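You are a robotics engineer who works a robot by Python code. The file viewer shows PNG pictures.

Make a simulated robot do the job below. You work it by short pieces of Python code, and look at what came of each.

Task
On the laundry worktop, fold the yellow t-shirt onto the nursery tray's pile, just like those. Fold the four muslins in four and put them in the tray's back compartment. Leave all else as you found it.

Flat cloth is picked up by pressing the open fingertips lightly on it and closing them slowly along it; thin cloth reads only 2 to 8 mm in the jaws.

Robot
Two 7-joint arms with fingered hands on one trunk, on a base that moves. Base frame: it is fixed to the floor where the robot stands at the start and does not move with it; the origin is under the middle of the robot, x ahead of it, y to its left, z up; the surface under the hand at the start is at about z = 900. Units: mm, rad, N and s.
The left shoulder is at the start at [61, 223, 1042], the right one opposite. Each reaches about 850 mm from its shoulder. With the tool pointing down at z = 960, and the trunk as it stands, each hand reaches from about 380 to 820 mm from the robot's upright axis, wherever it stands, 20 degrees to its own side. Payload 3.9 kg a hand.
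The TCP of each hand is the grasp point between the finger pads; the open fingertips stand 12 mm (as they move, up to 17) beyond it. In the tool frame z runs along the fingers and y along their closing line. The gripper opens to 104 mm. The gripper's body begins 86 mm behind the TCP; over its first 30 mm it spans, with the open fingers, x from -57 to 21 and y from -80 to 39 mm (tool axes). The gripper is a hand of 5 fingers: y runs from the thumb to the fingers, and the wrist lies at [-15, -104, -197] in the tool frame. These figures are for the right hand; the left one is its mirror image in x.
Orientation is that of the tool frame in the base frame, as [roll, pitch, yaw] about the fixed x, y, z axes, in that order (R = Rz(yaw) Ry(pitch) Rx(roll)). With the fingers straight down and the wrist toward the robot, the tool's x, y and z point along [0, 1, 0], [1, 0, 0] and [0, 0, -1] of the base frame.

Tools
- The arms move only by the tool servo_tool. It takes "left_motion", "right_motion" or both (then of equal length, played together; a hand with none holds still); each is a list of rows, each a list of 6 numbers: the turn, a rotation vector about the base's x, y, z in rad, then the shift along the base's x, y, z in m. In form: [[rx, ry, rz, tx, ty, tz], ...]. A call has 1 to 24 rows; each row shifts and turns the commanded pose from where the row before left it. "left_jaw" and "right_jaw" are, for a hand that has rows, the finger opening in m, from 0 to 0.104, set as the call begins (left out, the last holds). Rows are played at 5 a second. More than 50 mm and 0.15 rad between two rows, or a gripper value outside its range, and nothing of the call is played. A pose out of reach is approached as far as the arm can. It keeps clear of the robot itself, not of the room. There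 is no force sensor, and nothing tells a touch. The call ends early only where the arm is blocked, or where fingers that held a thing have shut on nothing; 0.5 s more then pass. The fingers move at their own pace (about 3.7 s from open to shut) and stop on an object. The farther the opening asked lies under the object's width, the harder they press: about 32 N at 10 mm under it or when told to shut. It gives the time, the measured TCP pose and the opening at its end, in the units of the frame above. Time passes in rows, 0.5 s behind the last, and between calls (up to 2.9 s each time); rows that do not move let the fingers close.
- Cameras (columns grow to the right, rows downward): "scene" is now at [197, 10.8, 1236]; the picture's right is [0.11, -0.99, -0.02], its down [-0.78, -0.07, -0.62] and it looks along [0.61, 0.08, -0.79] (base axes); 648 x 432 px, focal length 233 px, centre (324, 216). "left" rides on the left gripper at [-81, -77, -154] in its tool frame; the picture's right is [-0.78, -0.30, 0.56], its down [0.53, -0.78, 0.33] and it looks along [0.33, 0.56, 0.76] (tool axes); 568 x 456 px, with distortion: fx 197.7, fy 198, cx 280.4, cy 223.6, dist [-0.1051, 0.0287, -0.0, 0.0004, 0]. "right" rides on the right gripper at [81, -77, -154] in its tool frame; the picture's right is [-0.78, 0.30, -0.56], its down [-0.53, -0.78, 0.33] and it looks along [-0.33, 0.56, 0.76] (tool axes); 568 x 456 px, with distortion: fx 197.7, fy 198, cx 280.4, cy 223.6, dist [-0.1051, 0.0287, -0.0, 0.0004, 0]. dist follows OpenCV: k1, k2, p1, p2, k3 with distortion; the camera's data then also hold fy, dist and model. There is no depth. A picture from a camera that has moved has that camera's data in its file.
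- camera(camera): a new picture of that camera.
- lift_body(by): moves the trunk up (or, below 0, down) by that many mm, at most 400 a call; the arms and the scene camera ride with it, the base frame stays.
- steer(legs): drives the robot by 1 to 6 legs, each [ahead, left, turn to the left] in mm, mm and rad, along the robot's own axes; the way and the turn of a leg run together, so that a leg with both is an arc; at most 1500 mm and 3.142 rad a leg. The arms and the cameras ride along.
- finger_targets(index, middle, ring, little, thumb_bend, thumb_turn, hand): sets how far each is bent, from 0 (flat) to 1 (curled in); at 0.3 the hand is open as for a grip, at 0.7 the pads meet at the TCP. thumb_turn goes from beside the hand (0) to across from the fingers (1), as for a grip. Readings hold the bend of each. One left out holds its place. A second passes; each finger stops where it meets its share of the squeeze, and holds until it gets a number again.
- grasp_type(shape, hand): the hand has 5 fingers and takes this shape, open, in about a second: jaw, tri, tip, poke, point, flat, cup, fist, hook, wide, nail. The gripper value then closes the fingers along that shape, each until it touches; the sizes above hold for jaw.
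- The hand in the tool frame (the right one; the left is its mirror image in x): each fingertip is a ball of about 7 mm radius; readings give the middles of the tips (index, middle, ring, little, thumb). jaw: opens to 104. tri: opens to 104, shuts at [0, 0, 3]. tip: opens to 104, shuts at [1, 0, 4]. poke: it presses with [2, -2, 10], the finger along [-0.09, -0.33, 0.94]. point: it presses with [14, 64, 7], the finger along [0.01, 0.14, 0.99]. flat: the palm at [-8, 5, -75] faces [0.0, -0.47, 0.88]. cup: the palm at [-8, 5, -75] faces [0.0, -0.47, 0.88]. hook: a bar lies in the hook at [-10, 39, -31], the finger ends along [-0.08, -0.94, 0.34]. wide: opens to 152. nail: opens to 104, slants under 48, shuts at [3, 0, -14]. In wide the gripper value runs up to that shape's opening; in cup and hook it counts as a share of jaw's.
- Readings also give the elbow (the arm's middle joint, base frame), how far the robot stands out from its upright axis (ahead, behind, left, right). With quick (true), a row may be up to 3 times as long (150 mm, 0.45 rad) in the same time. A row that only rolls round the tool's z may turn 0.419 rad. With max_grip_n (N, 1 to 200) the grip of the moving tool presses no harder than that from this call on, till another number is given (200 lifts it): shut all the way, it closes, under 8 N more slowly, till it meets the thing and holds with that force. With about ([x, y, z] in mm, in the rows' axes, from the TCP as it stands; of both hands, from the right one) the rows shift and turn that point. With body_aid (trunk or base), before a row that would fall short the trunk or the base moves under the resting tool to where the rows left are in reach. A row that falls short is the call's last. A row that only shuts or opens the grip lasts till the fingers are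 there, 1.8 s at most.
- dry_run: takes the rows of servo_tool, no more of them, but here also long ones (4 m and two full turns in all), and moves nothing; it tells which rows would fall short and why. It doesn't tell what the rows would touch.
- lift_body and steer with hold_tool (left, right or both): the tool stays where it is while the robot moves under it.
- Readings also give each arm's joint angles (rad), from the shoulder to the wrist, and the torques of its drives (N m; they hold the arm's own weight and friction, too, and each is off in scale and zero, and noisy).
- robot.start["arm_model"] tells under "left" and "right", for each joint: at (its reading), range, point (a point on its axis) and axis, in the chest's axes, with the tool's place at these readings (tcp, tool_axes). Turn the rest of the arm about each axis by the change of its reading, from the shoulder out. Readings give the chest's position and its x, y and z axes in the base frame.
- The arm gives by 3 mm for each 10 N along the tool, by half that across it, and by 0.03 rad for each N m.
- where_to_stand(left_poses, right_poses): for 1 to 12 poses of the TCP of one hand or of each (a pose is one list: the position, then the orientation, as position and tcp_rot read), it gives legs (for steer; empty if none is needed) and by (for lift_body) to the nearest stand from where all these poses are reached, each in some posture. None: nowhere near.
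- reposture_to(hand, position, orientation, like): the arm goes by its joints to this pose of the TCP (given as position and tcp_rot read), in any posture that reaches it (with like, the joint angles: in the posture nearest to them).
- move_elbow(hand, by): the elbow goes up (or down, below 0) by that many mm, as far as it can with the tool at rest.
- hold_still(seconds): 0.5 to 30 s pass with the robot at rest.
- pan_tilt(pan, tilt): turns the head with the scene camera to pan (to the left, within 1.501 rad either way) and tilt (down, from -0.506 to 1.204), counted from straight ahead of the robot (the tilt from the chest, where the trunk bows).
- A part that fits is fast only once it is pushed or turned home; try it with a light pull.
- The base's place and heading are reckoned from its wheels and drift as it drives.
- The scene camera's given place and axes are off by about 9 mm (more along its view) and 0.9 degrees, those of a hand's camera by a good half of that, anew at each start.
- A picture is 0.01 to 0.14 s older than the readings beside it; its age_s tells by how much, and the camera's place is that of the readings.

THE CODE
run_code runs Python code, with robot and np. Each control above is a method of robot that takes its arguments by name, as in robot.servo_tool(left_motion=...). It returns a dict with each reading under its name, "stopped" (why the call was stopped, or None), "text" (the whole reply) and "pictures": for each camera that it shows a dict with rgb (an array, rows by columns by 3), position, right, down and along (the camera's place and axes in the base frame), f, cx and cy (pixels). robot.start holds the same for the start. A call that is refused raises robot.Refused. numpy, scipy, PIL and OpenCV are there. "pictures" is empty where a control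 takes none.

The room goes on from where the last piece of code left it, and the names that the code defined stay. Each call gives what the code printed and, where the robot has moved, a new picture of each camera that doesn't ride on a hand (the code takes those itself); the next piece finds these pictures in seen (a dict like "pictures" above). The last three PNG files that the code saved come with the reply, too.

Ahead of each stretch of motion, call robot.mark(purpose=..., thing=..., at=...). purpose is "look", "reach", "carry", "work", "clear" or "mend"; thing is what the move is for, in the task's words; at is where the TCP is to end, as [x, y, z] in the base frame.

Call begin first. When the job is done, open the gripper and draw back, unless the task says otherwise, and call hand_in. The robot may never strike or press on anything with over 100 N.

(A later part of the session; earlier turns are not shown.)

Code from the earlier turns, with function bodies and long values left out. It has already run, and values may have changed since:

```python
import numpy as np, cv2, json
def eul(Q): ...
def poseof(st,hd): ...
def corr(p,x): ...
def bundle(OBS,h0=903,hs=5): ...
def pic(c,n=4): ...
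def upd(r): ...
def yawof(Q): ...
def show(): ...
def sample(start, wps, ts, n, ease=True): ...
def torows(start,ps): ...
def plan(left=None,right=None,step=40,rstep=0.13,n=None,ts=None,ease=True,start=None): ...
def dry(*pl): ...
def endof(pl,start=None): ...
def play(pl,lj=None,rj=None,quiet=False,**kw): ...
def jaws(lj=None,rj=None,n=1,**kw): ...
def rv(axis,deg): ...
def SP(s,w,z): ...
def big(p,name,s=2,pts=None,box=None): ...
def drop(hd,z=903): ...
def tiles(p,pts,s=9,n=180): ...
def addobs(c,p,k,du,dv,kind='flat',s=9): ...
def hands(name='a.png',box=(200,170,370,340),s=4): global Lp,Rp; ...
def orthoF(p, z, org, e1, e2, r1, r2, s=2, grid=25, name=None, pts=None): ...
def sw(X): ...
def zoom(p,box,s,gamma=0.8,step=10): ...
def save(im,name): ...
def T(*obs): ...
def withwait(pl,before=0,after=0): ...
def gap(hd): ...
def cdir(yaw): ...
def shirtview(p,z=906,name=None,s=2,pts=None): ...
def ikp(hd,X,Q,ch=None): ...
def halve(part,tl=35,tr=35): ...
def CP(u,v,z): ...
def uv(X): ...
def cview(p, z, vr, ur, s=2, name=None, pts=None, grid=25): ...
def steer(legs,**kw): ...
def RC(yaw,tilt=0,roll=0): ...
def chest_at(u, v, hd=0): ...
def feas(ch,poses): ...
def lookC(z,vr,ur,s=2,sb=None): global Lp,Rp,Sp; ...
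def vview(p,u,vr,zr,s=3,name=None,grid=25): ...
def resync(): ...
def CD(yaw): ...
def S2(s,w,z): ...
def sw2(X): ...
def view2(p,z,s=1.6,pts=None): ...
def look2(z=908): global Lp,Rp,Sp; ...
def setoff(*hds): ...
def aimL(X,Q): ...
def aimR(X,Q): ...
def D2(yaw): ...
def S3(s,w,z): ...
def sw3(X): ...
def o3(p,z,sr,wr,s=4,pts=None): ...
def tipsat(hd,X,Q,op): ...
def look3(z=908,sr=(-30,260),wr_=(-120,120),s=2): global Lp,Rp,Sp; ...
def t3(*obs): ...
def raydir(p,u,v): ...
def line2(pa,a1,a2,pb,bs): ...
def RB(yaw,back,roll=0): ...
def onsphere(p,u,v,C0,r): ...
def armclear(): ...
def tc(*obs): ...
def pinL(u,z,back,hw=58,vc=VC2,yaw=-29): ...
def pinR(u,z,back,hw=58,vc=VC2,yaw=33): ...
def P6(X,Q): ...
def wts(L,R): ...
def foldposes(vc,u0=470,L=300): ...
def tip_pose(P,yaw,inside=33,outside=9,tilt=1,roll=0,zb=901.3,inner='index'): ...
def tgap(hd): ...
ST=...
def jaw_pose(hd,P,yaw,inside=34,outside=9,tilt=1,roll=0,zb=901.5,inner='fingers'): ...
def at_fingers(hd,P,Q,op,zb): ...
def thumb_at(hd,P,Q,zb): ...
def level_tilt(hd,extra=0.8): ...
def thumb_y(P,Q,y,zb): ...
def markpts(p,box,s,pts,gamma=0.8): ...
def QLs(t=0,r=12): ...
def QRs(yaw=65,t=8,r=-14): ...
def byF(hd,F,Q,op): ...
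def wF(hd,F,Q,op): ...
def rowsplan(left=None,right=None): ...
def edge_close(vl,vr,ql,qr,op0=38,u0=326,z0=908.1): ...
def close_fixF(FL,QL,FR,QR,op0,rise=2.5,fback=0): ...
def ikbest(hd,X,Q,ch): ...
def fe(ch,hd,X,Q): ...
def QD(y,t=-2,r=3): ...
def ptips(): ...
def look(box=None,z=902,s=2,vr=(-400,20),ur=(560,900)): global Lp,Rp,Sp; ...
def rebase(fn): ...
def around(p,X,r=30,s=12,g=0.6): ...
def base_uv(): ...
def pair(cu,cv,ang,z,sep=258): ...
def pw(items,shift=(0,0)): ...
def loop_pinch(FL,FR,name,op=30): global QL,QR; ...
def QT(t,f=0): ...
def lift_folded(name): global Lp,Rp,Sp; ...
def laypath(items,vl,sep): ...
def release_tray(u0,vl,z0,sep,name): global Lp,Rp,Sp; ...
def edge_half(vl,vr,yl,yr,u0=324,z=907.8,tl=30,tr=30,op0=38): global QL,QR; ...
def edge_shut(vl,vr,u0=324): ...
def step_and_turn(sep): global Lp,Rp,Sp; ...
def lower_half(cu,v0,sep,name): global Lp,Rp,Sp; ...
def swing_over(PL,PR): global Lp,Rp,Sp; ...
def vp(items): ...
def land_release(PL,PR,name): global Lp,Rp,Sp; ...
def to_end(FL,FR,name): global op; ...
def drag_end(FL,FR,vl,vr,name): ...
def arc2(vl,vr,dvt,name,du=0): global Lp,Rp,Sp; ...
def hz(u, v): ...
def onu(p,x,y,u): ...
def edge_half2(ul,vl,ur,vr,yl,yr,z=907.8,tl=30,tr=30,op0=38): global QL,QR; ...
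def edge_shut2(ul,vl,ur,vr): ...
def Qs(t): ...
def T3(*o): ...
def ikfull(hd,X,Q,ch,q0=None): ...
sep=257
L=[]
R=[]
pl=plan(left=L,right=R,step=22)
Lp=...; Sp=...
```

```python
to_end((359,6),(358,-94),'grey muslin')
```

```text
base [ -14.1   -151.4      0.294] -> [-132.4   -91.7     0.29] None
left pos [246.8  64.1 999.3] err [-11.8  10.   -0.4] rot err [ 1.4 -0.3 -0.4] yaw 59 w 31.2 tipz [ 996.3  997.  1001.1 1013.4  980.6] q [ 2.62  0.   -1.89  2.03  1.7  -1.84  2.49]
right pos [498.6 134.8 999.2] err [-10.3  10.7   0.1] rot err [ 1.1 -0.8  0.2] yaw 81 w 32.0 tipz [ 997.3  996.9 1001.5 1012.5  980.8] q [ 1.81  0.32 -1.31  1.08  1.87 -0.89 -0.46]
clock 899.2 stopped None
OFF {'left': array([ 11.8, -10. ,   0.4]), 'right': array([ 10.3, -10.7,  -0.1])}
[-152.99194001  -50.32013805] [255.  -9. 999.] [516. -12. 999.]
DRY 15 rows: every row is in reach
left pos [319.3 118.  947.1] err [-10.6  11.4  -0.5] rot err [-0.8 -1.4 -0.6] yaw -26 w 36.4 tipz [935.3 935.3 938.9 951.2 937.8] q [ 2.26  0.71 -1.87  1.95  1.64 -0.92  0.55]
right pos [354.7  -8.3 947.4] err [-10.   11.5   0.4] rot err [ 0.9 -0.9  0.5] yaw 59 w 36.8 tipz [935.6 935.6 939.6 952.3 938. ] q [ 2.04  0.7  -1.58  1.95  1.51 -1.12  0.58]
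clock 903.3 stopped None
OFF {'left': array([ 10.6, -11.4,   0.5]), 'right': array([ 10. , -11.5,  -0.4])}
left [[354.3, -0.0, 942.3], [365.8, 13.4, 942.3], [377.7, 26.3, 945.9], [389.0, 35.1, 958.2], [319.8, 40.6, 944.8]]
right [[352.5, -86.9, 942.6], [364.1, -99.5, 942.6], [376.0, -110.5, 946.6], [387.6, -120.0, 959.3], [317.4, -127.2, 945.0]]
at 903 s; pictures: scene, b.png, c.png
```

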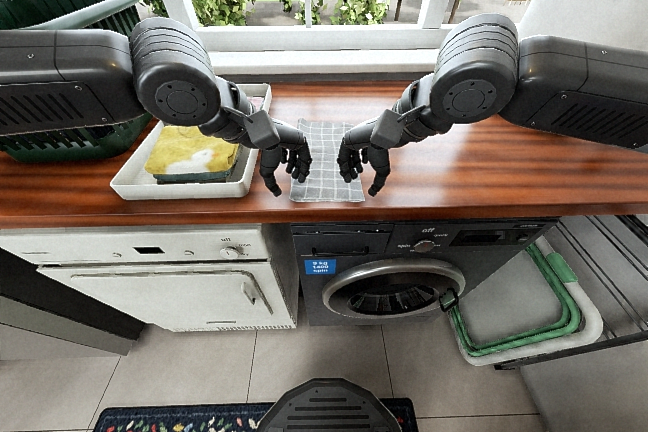

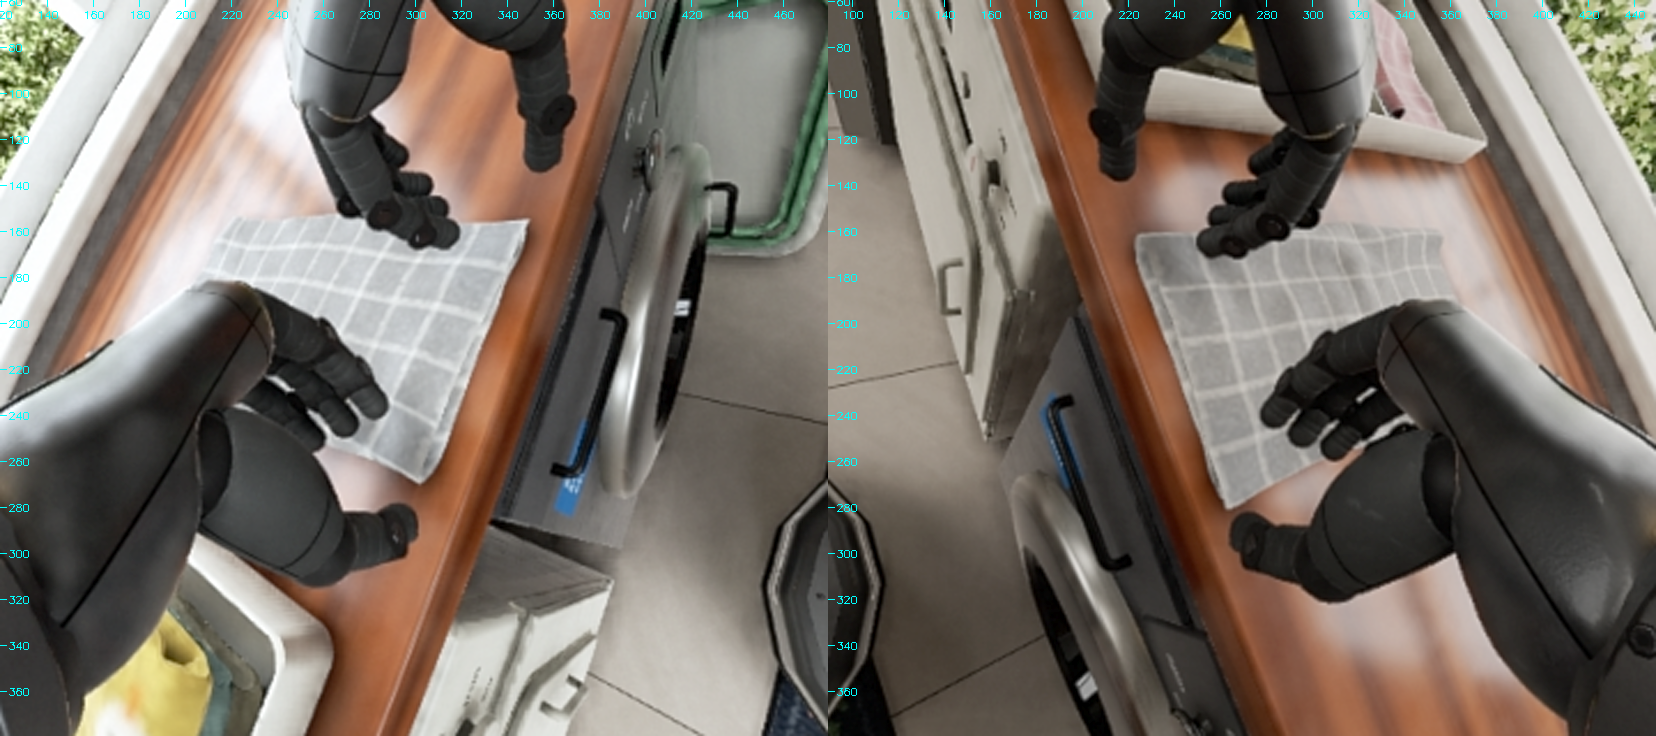

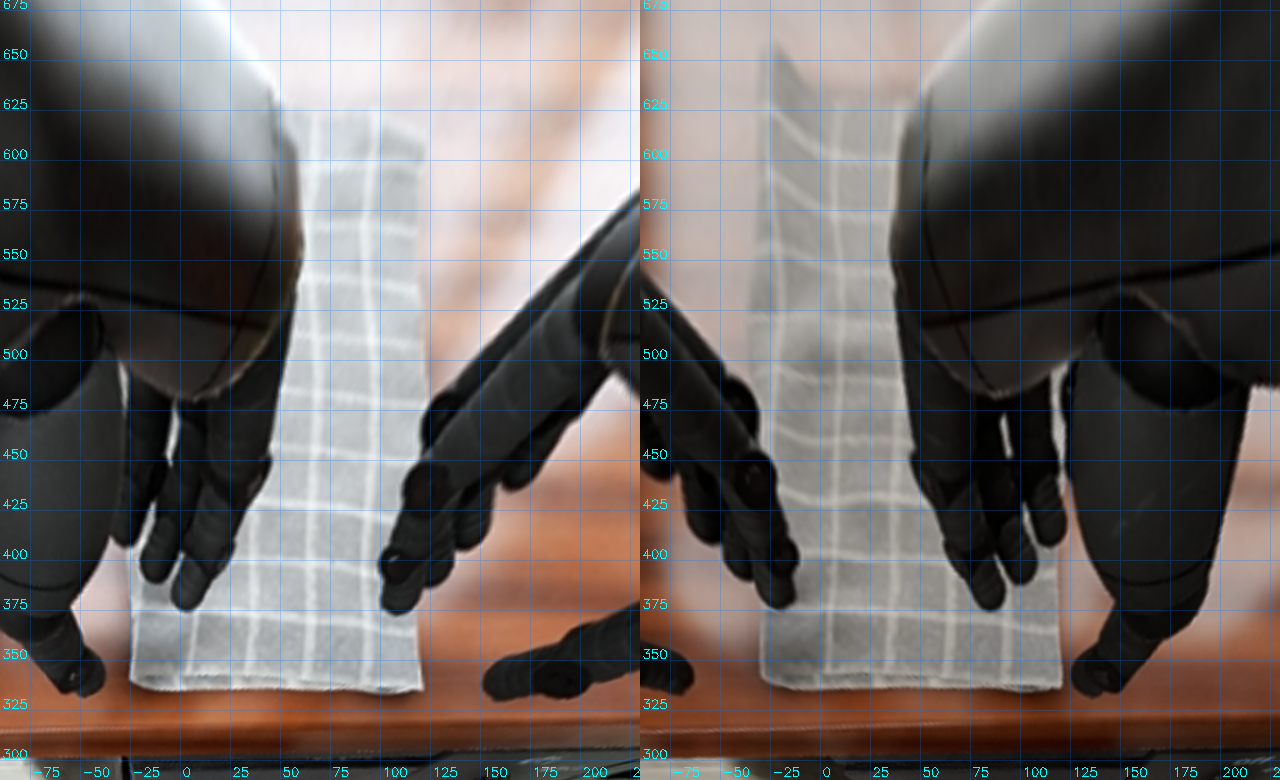

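```python
op=38;c,d=QD(42,-3,0)
FL=(361,3);FR=(360,-91);vl,vr=3,-92
p1=plan(left=[wF('left',(*FL,920),c,op),wF('left',(*FL,907.6),c,op)],right=[wF('right',(*FR,920),d,op),wF('right',(*FR,907.6),d,op)],n=4,ts=[0.55,1])
p2=plan(left=[wF('left',(323,vl,907.6),c,op)],right=[wF('right',(325,vr,907.6),d,op)],step=12,start=endof(p1))
if dry(p1,p2):
    play(withwait(p1,after=1),quiet=True)
    robot.mark(purpose='work',thing='grey muslin',at=CP(306,(vl+vr)/2,913).tolist())
    play(p2,quiet=True);ptips();look(vr=(-230,90),ur=(270,660),z=903)
```

```text
DRY 8 rows: every row is in reach
left [[316.9, -4.0, 908.6], [328.4, 9.3, 908.7], [342.0, 20.3, 912.9], [351.6, 31.0, 924.9], [282.4, 36.5, 911.2]]
right [[319.9, -85.0, 908.8], [331.5, -97.6, 908.9], [343.4, -108.6, 912.8], [354.9, -118.2, 925.5], [284.8, -125.2, 910.9]]
at 906 s; pictures: scene, b.png, c.png
```

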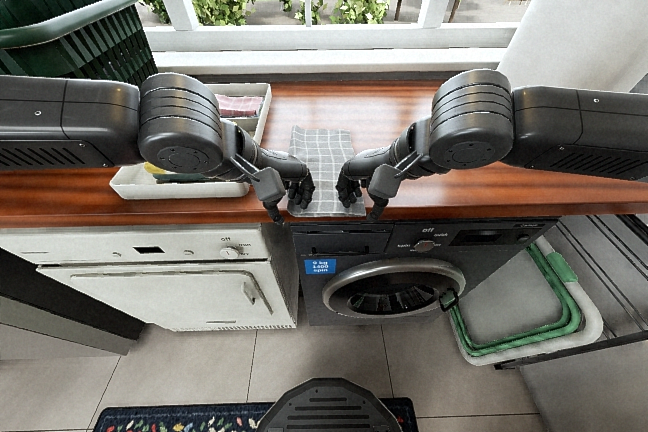

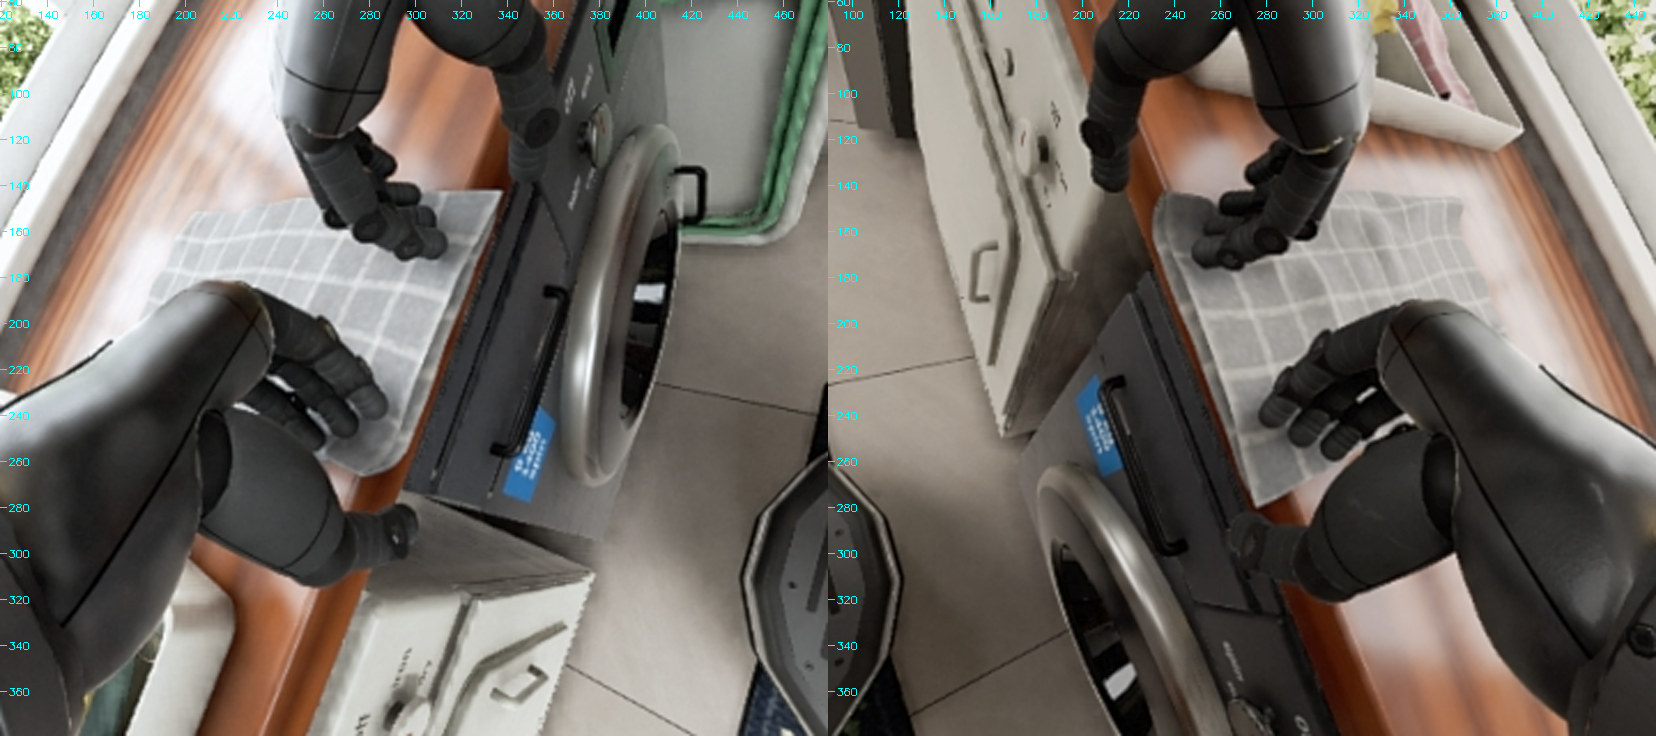

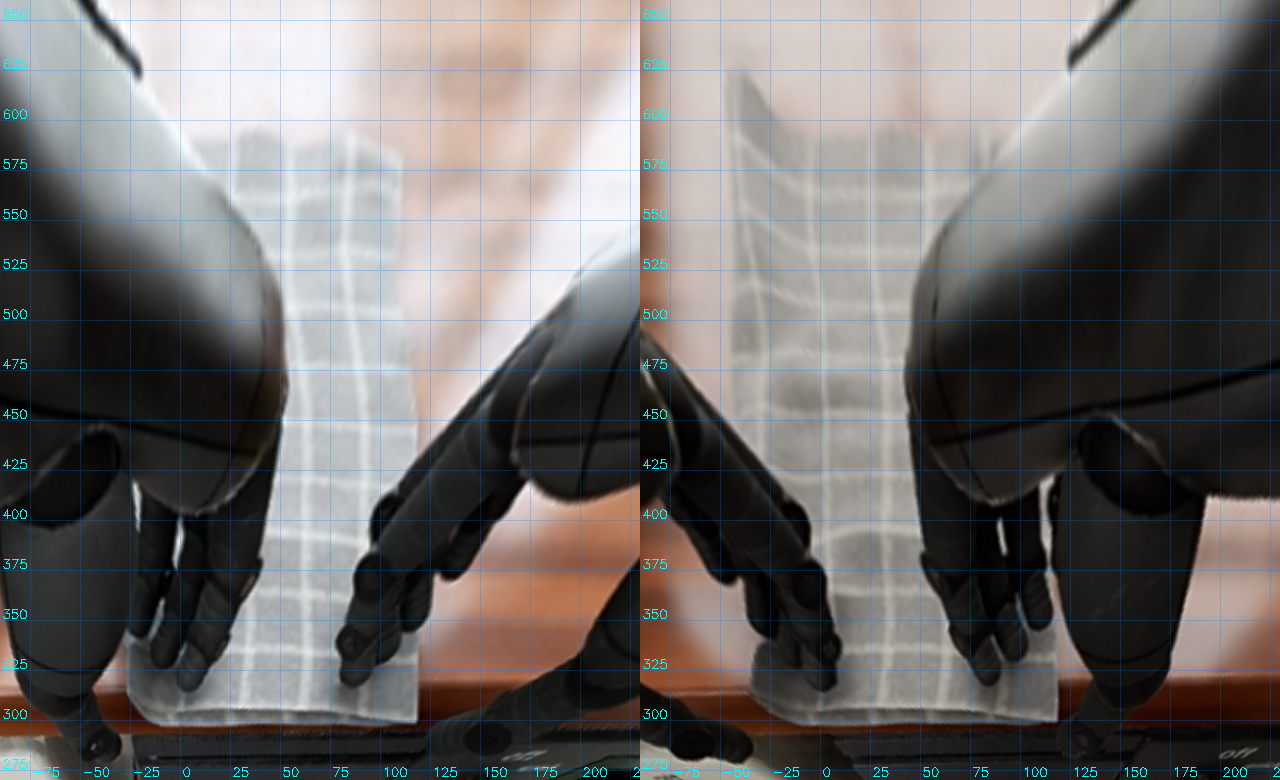

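```python
robot.mark(purpose='reach',thing='grey muslin',at=CP(310,-45,908).tolist())
edge_half2(320.5,vl,322.5,vr,-43,43,z=908,tl=28,tr=30)
```

```text
DRY 7 rows: every row is in reach
left [[313.7, -3.8, 908.6], [325.4, 9.3, 908.5], [337.4, 21.7, 913.5], [342.6, 36.4, 923.8], [284.5, 33.1, 883.7]]
right [[316.0, -86.3, 908.4], [328.3, -97.6, 909.7], [338.0, -111.3, 912.8], [344.3, -125.5, 924.8], [286.7, -122.2, 881.6]]
left pos [291.1  98.7 904.4] err [-11.   11.6  -0.2] rot err [-0.2 -1.6 -0.5] yaw -27 w 16.8 tipz [901.5 901.9 905.4 916.6 887.3] q [ 1.88  1.01 -1.8   2.38  0.48 -0.65  1.22]
right pos [325.2  -8.2 904.4] err [-10.2  11.9   1.2] rot err [ 0.6 -1.2 -0.1] yaw 60 w 14.4 tipz [900.9 901.2 903.3 914.8 895.3] q [ 1.63  0.99 -1.54  2.38  0.49 -0.74  1.1 ]
clock 909.3 stopped None
left [[313.9, -2.8, 908.5], [326.0, 8.6, 908.9], [335.9, 23.2, 912.4], [343.1, 35.5, 923.6], [298.3, 20.9, 894.3]]
right [[313.5, -88.0, 907.9], [326.1, -100.1, 908.2], [335.1, -113.0, 910.3], [341.9, -128.9, 921.8], [306.1, -103.5, 902.3]]
at 910 s; pictures: scene, a.png, b.png
```

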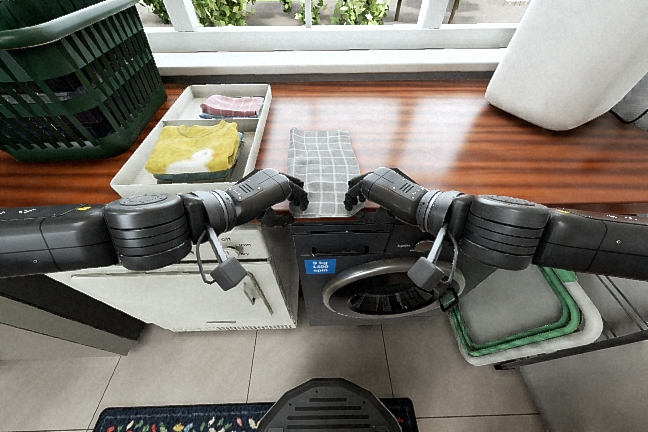

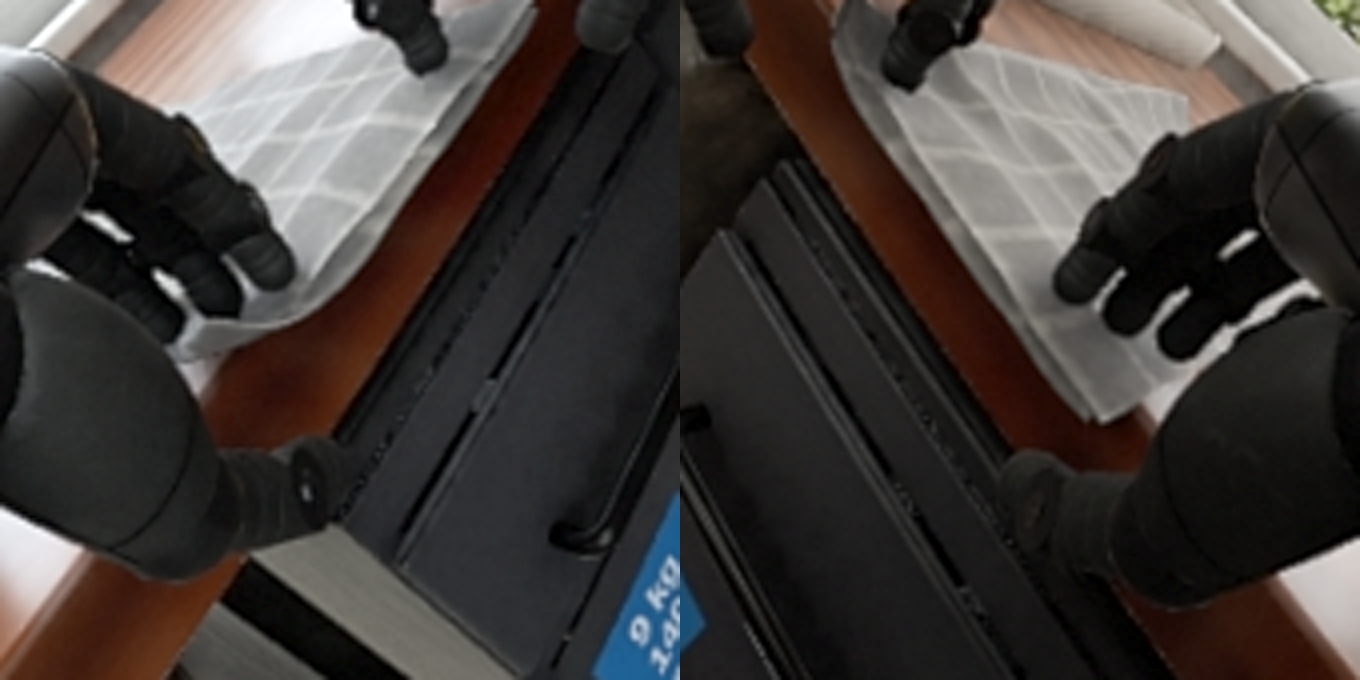

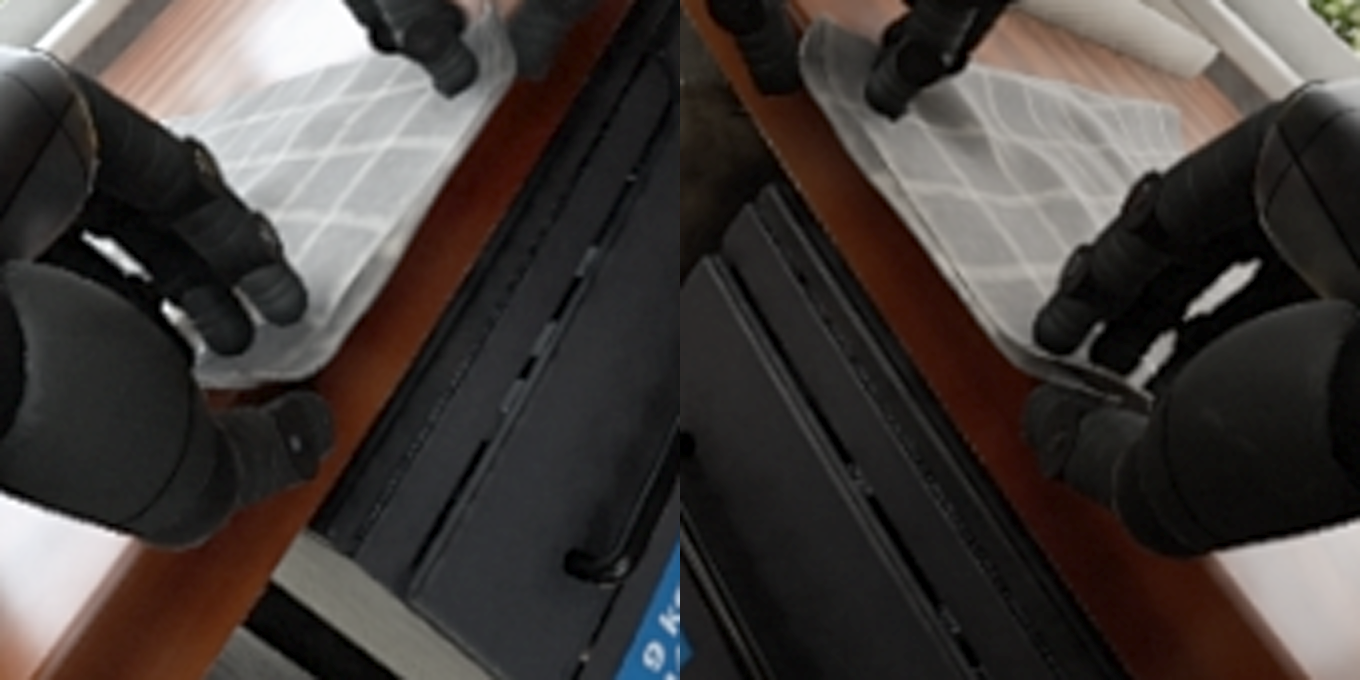

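```python
edge_shut2(320.5,vl,322.5,vr)
```

```text
left pos [295.4  95.2 912.7] err [-10.6  11.1  -0. ] rot err [-0.2 -1.6 -0.5] yaw -27 w 0.0 tipz [903.4 903.2 905.2 917.9 896.9] q [ 1.91  0.99 -1.79  2.37  0.51 -0.66  1.21]
right pos [326.8  -3.8 911.9] err [-10.1  11.7   0.4] rot err [ 0.6 -1.2 -0.1] yaw 60 w 8.8 tipz [907.4 908.2 908.5 921.2 901.5] q [ 1.65  0.97 -1.53  2.38  0.52 -0.75  1.09]
clock 911.2 stopped None
left [[309.3, -1.4, 910.4], [322.7, 10.9, 910.2], [328.2, 27.6, 912.2], [337.6, 42.1, 924.9], [306.1, 11.2, 903.9]]
right [[315.8, -85.9, 914.4], [327.4, -97.1, 915.2], [334.2, -113.2, 915.5], [341.1, -125.3, 928.2], [309.2, -98.9, 908.5]]
[12.8 13.8] [14.8 15.9]
at 912 s; pictures: scene, c.png
```

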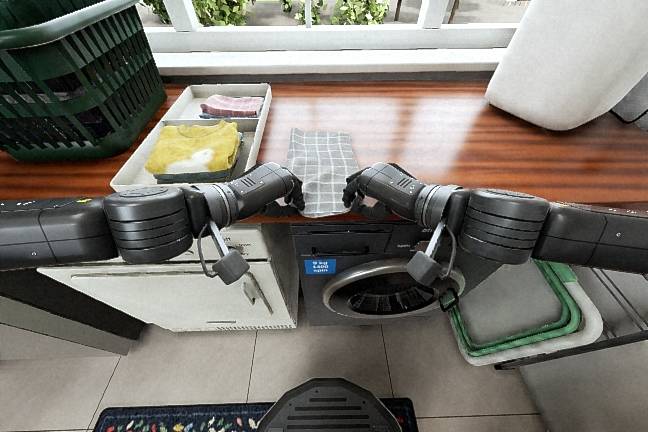

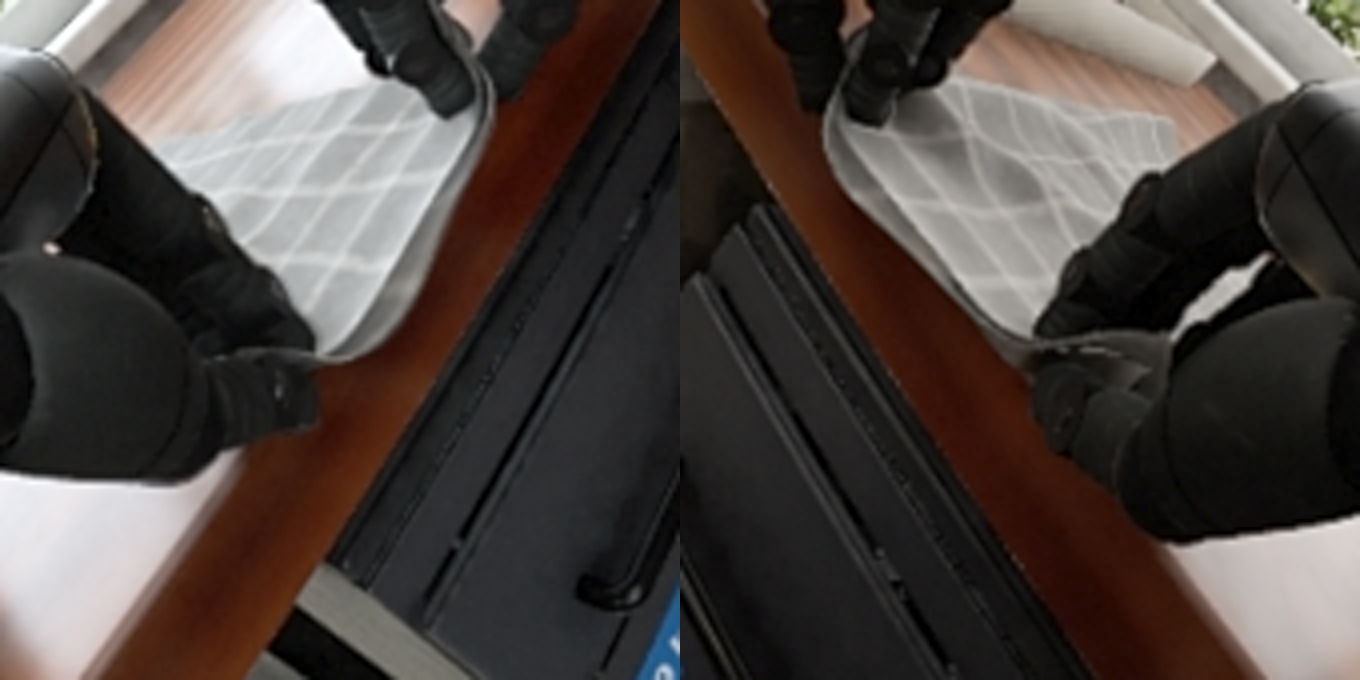

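```python
XL=uv(poseof(ST,'left')[0]);XR=uv(poseof(ST,'right')[0]);print(XL,XR,gap('left'),gap('right'))
setoff()
tvl,tvr=XL[1]+1,XR[1]-1
arc2(tvl,tvr,9,'grey muslin',du=-8)
```

```text
[310.   7. 913.] [312. -96. 912.] [12.8 13.8] [14.8 15.9]
OFF {'left': array([ 10.6, -11.1,   0. ]), 'right': array([ 10.1, -11.7,  -0.4])}
DRY 14 rows: every row is in reach
left pos [508.4 167.9 961.9] err [-10.4  10.8  -0.1] rot err [-0.3 -1.4 -0.6] yaw -8 w 0.0 tipz [951.1 945.2 948.2 955.8 950.4] q [ 2.02  0.33 -1.74  0.94  1.93 -1.05  0.24]
right pos [538.1  68.4 961.8] err [-10.   12.5   0.2] rot err [ 0.7 -1.1  0.3] yaw 40 w 8.8 tipz [952.6 948.7 948.2 956.5 954.9] q [ 1.92  0.28 -1.51  0.91  1.71 -1.15  0.31]
clock 914.9 stopped None
OFF {'left': array([ 10.4, -10.8,   0.1]), 'right': array([ 10. , -12.5,  -0.2])}
[11.3 12.3] [13.7 14.8]
at 915 s; pictures: scene, b.png, c.png
```

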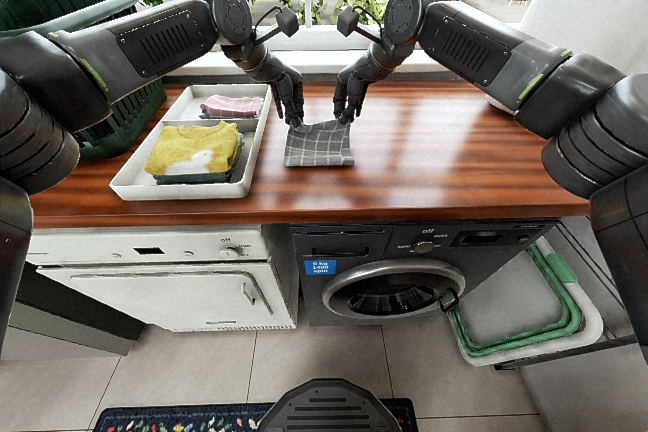

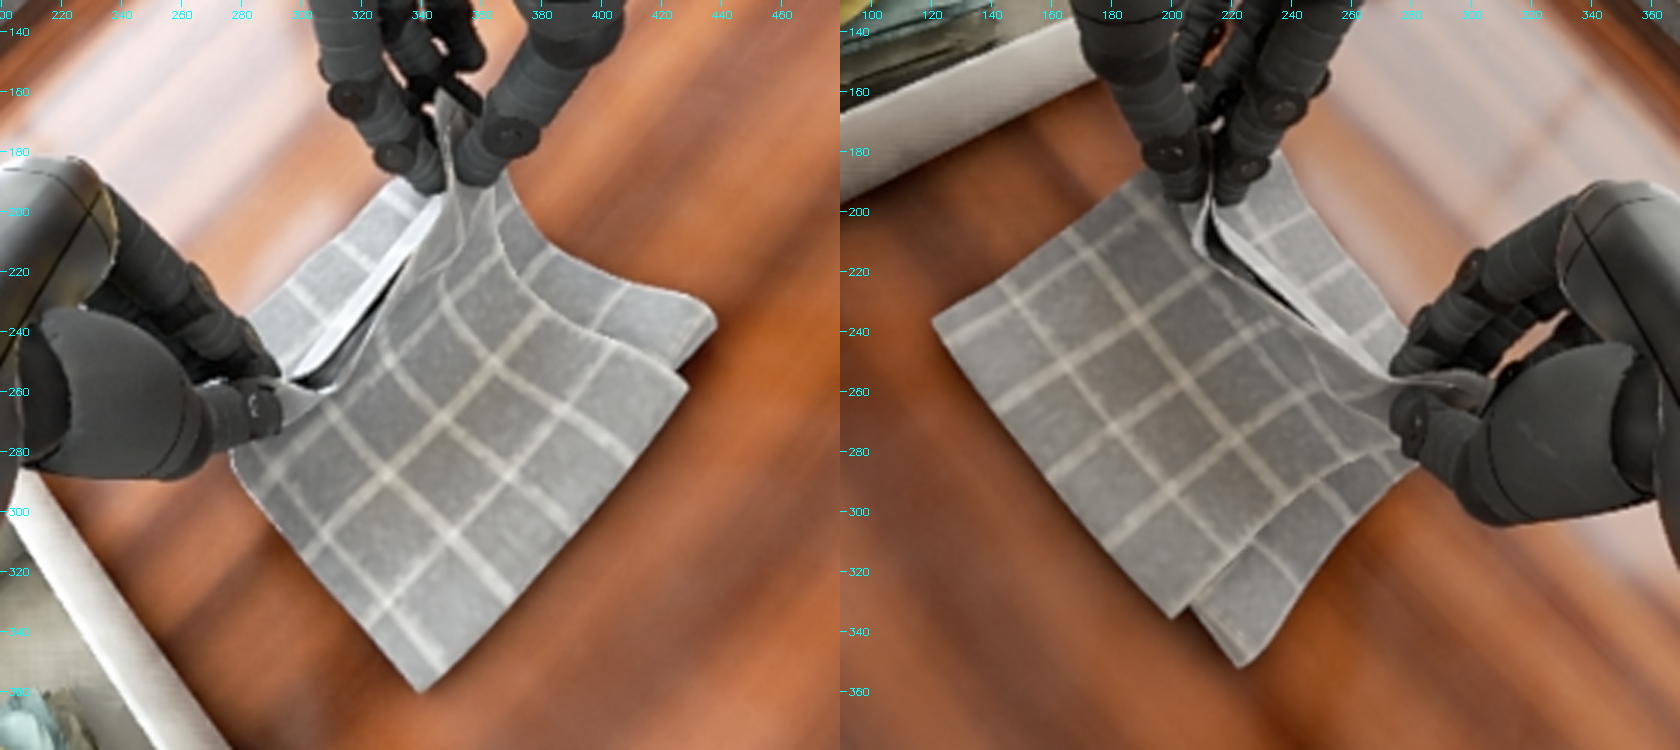

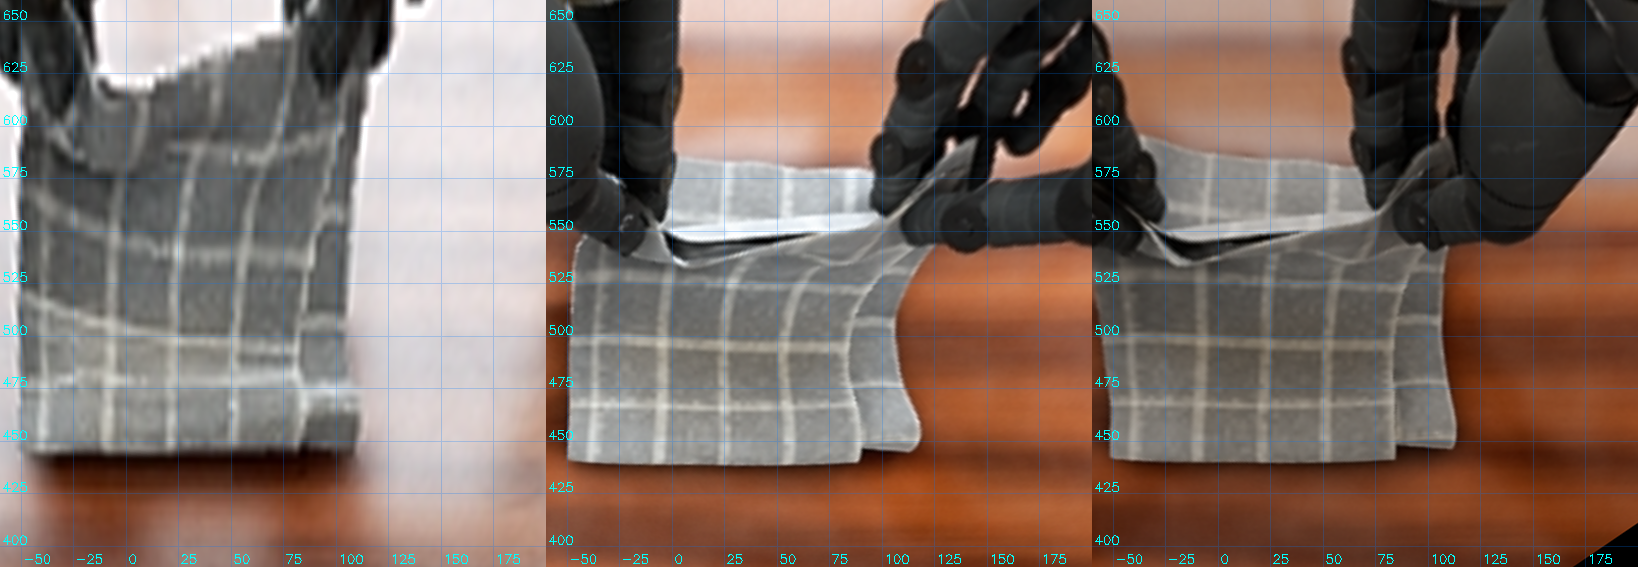

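```python
a,b=Qs(-6)
gl,gr=tvl+10,tvr+10
pl=plan(left=[aimL(CP(554,gl,945),a),aimL(CP(566,gl,925),a)],right=[aimR(CP(551,gr,946),b),aimR(CP(560,gr,925),b)],step=16)
if dry(pl):
    play(pl);print(gap('left'),gap('right'))
    Sp=pic('scene');Lp=pic('left');Rp=pic('right')
    save(np.hstack([zoom(Lp,(200,130,480,380),3,step=20),zoom(Rp,(90,130,370,380),3,step=20)]),'b.png')
    save(np.hstack([cview(p,904,(-180,80),(390,660),s=2.1) for p in (Sp,Lp,Rp)]),'c.png')
```

```text
DRY 4 rows: every row is in reach
left pos [538.6 178.4 926.3] err [-9.4 11.2  1.2] rot err [-0.3 -1.5 -0.4] yaw -7 w 0.0 tipz [915.5 910.9 912.6 920.2 914.8] q [ 1.92  0.23 -1.7   0.7   1.94 -1.05  0.09]
right pos [561.9  75.6 924.4] err [-9.7 12.5 -0.4] rot err [ 0.6 -1.2  0.1] yaw 40 w 8.8 tipz [915.2 911.3 910.9 919.2 917.5] q [ 1.85  0.2  -1.5   0.74  1.7  -1.11  0.2 ]
clock 916.1 stopped None
[11.3 10.1] [13.7 14.8]
at 916 s; pictures: scene, b.png, c.png
```

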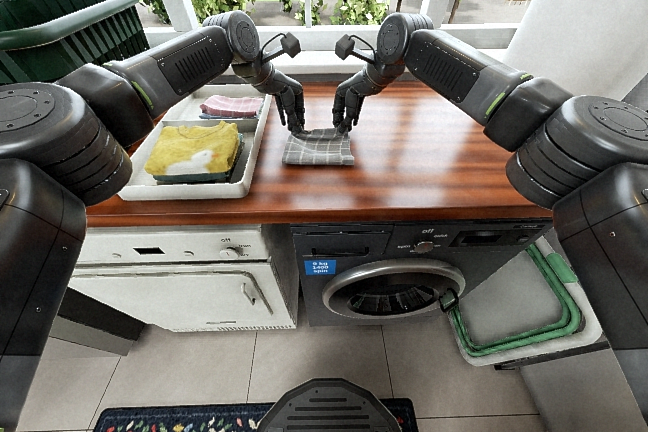

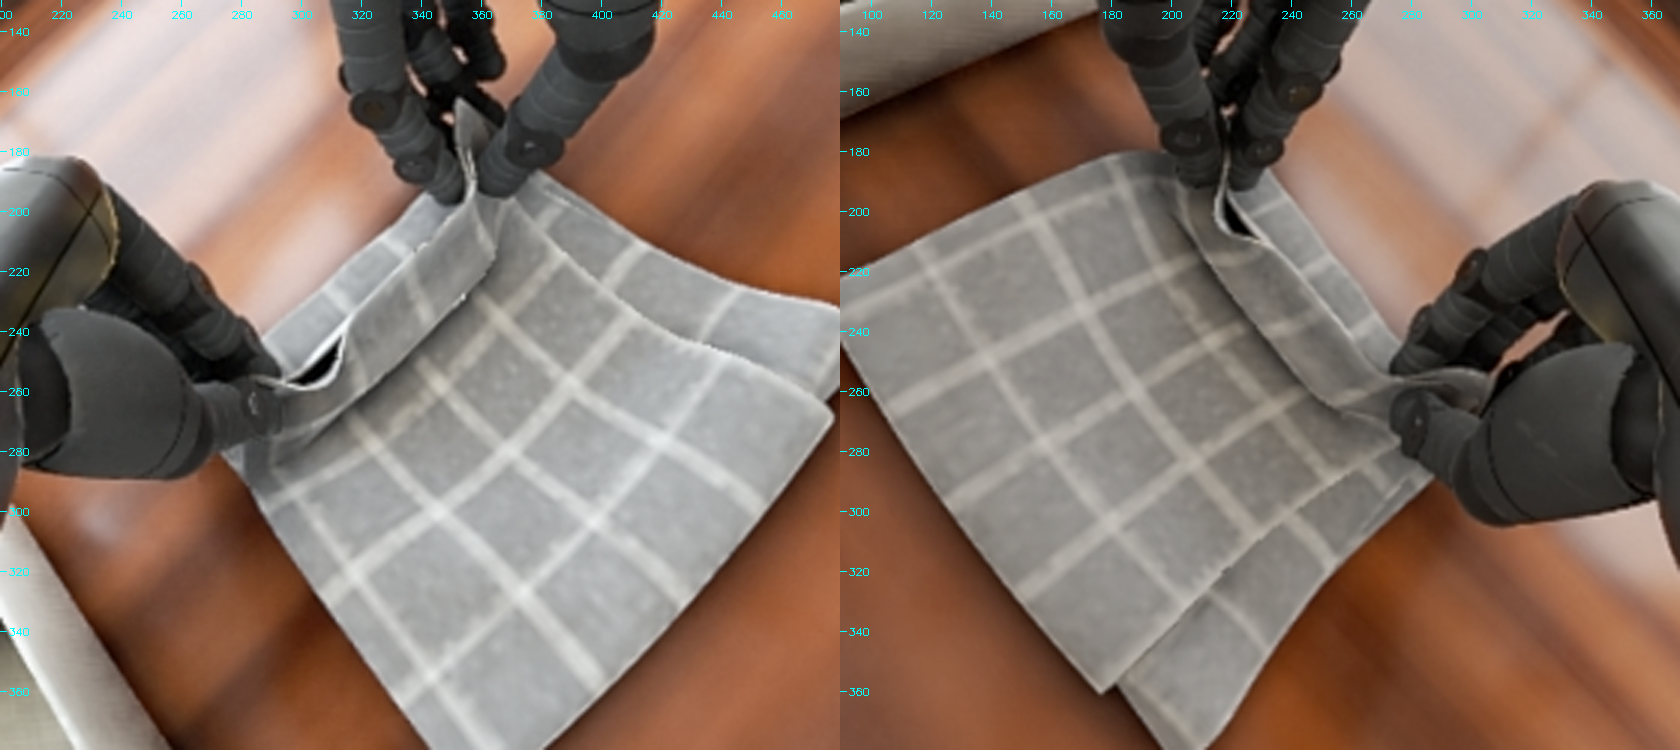

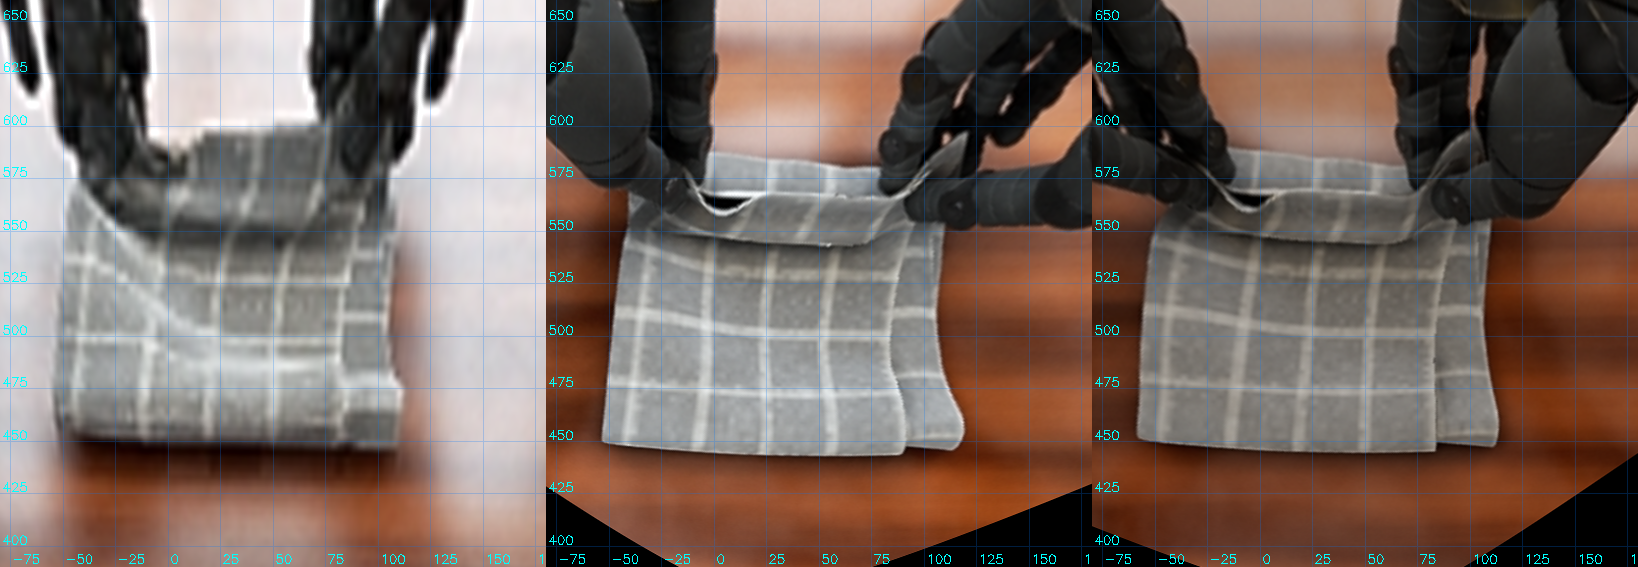

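```python
a,b=Qs(-6)
play(rowsplan([aimL(CP(569,gl,926),a),aimL(CP(572,gl,926),a)],[aimR(CP(564,gr,926),b),aimR(CP(568,gr,926),b)]),quiet=True)
L=[];R=[]
for du,z,t in [(0,925,-6),(1,925,-5),(4,926,-3),(9,929,-1),(13,934,1),(15,946,4),(11,966,6),(-10,985,7)]:
    a,b=Qs(t);L.append(aimL(CP(572+du,gl,z),a));R.append(aimR(CP(568+du,gr,z),b))
pl=rowsplan(L,R)
if dry(pl):
    robot.mark(purpose='clear',thing='grey muslin',at=CP(560,-35,985).tolist())
    play(pl,lj=30,rj=30);print(gap('left'),gap('right'))
    Sp=pic('scene');Lp=pic('left');Rp=pic('right')
    save(np.hstack([zoom(Lp,(200,130,480,380),3,step=20),zoom(Rp,(90,130,370,380),3,step=20)]),'b.png')
    save(np.hstack([cview(p,908,(-180,80),(390,660),s=2.1) for p in (Sp,Lp,Rp)]),'c.png')
```

```text
DRY 8 rows: every row is in reach
left pos [533.4 178.5 984.4] err [-10.7  12.4  -0.7] rot err [ 0.2 -1.6 -0.2] yaw -4 w 30.4 tipz [978.6 975.  974.4 982.7 971. ] q [ 2.06  0.41 -1.8   1.07  1.85 -0.8   0.35]
right pos [559.8  73.7 984.7] err [-9.9 11.1 -0.1] rot err [ 0.2 -1.4  0. ] yaw 37 w 28.8 tipz [978.6 974.4 974.5 982.4 971.2] q [ 1.94  0.36 -1.54  1.07  1.58 -0.93  0.45]
clock 919.1 stopped None
[44.3 44.1] [45.3 45.7]
at 919 s; pictures: scene, b.png, c.png
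```

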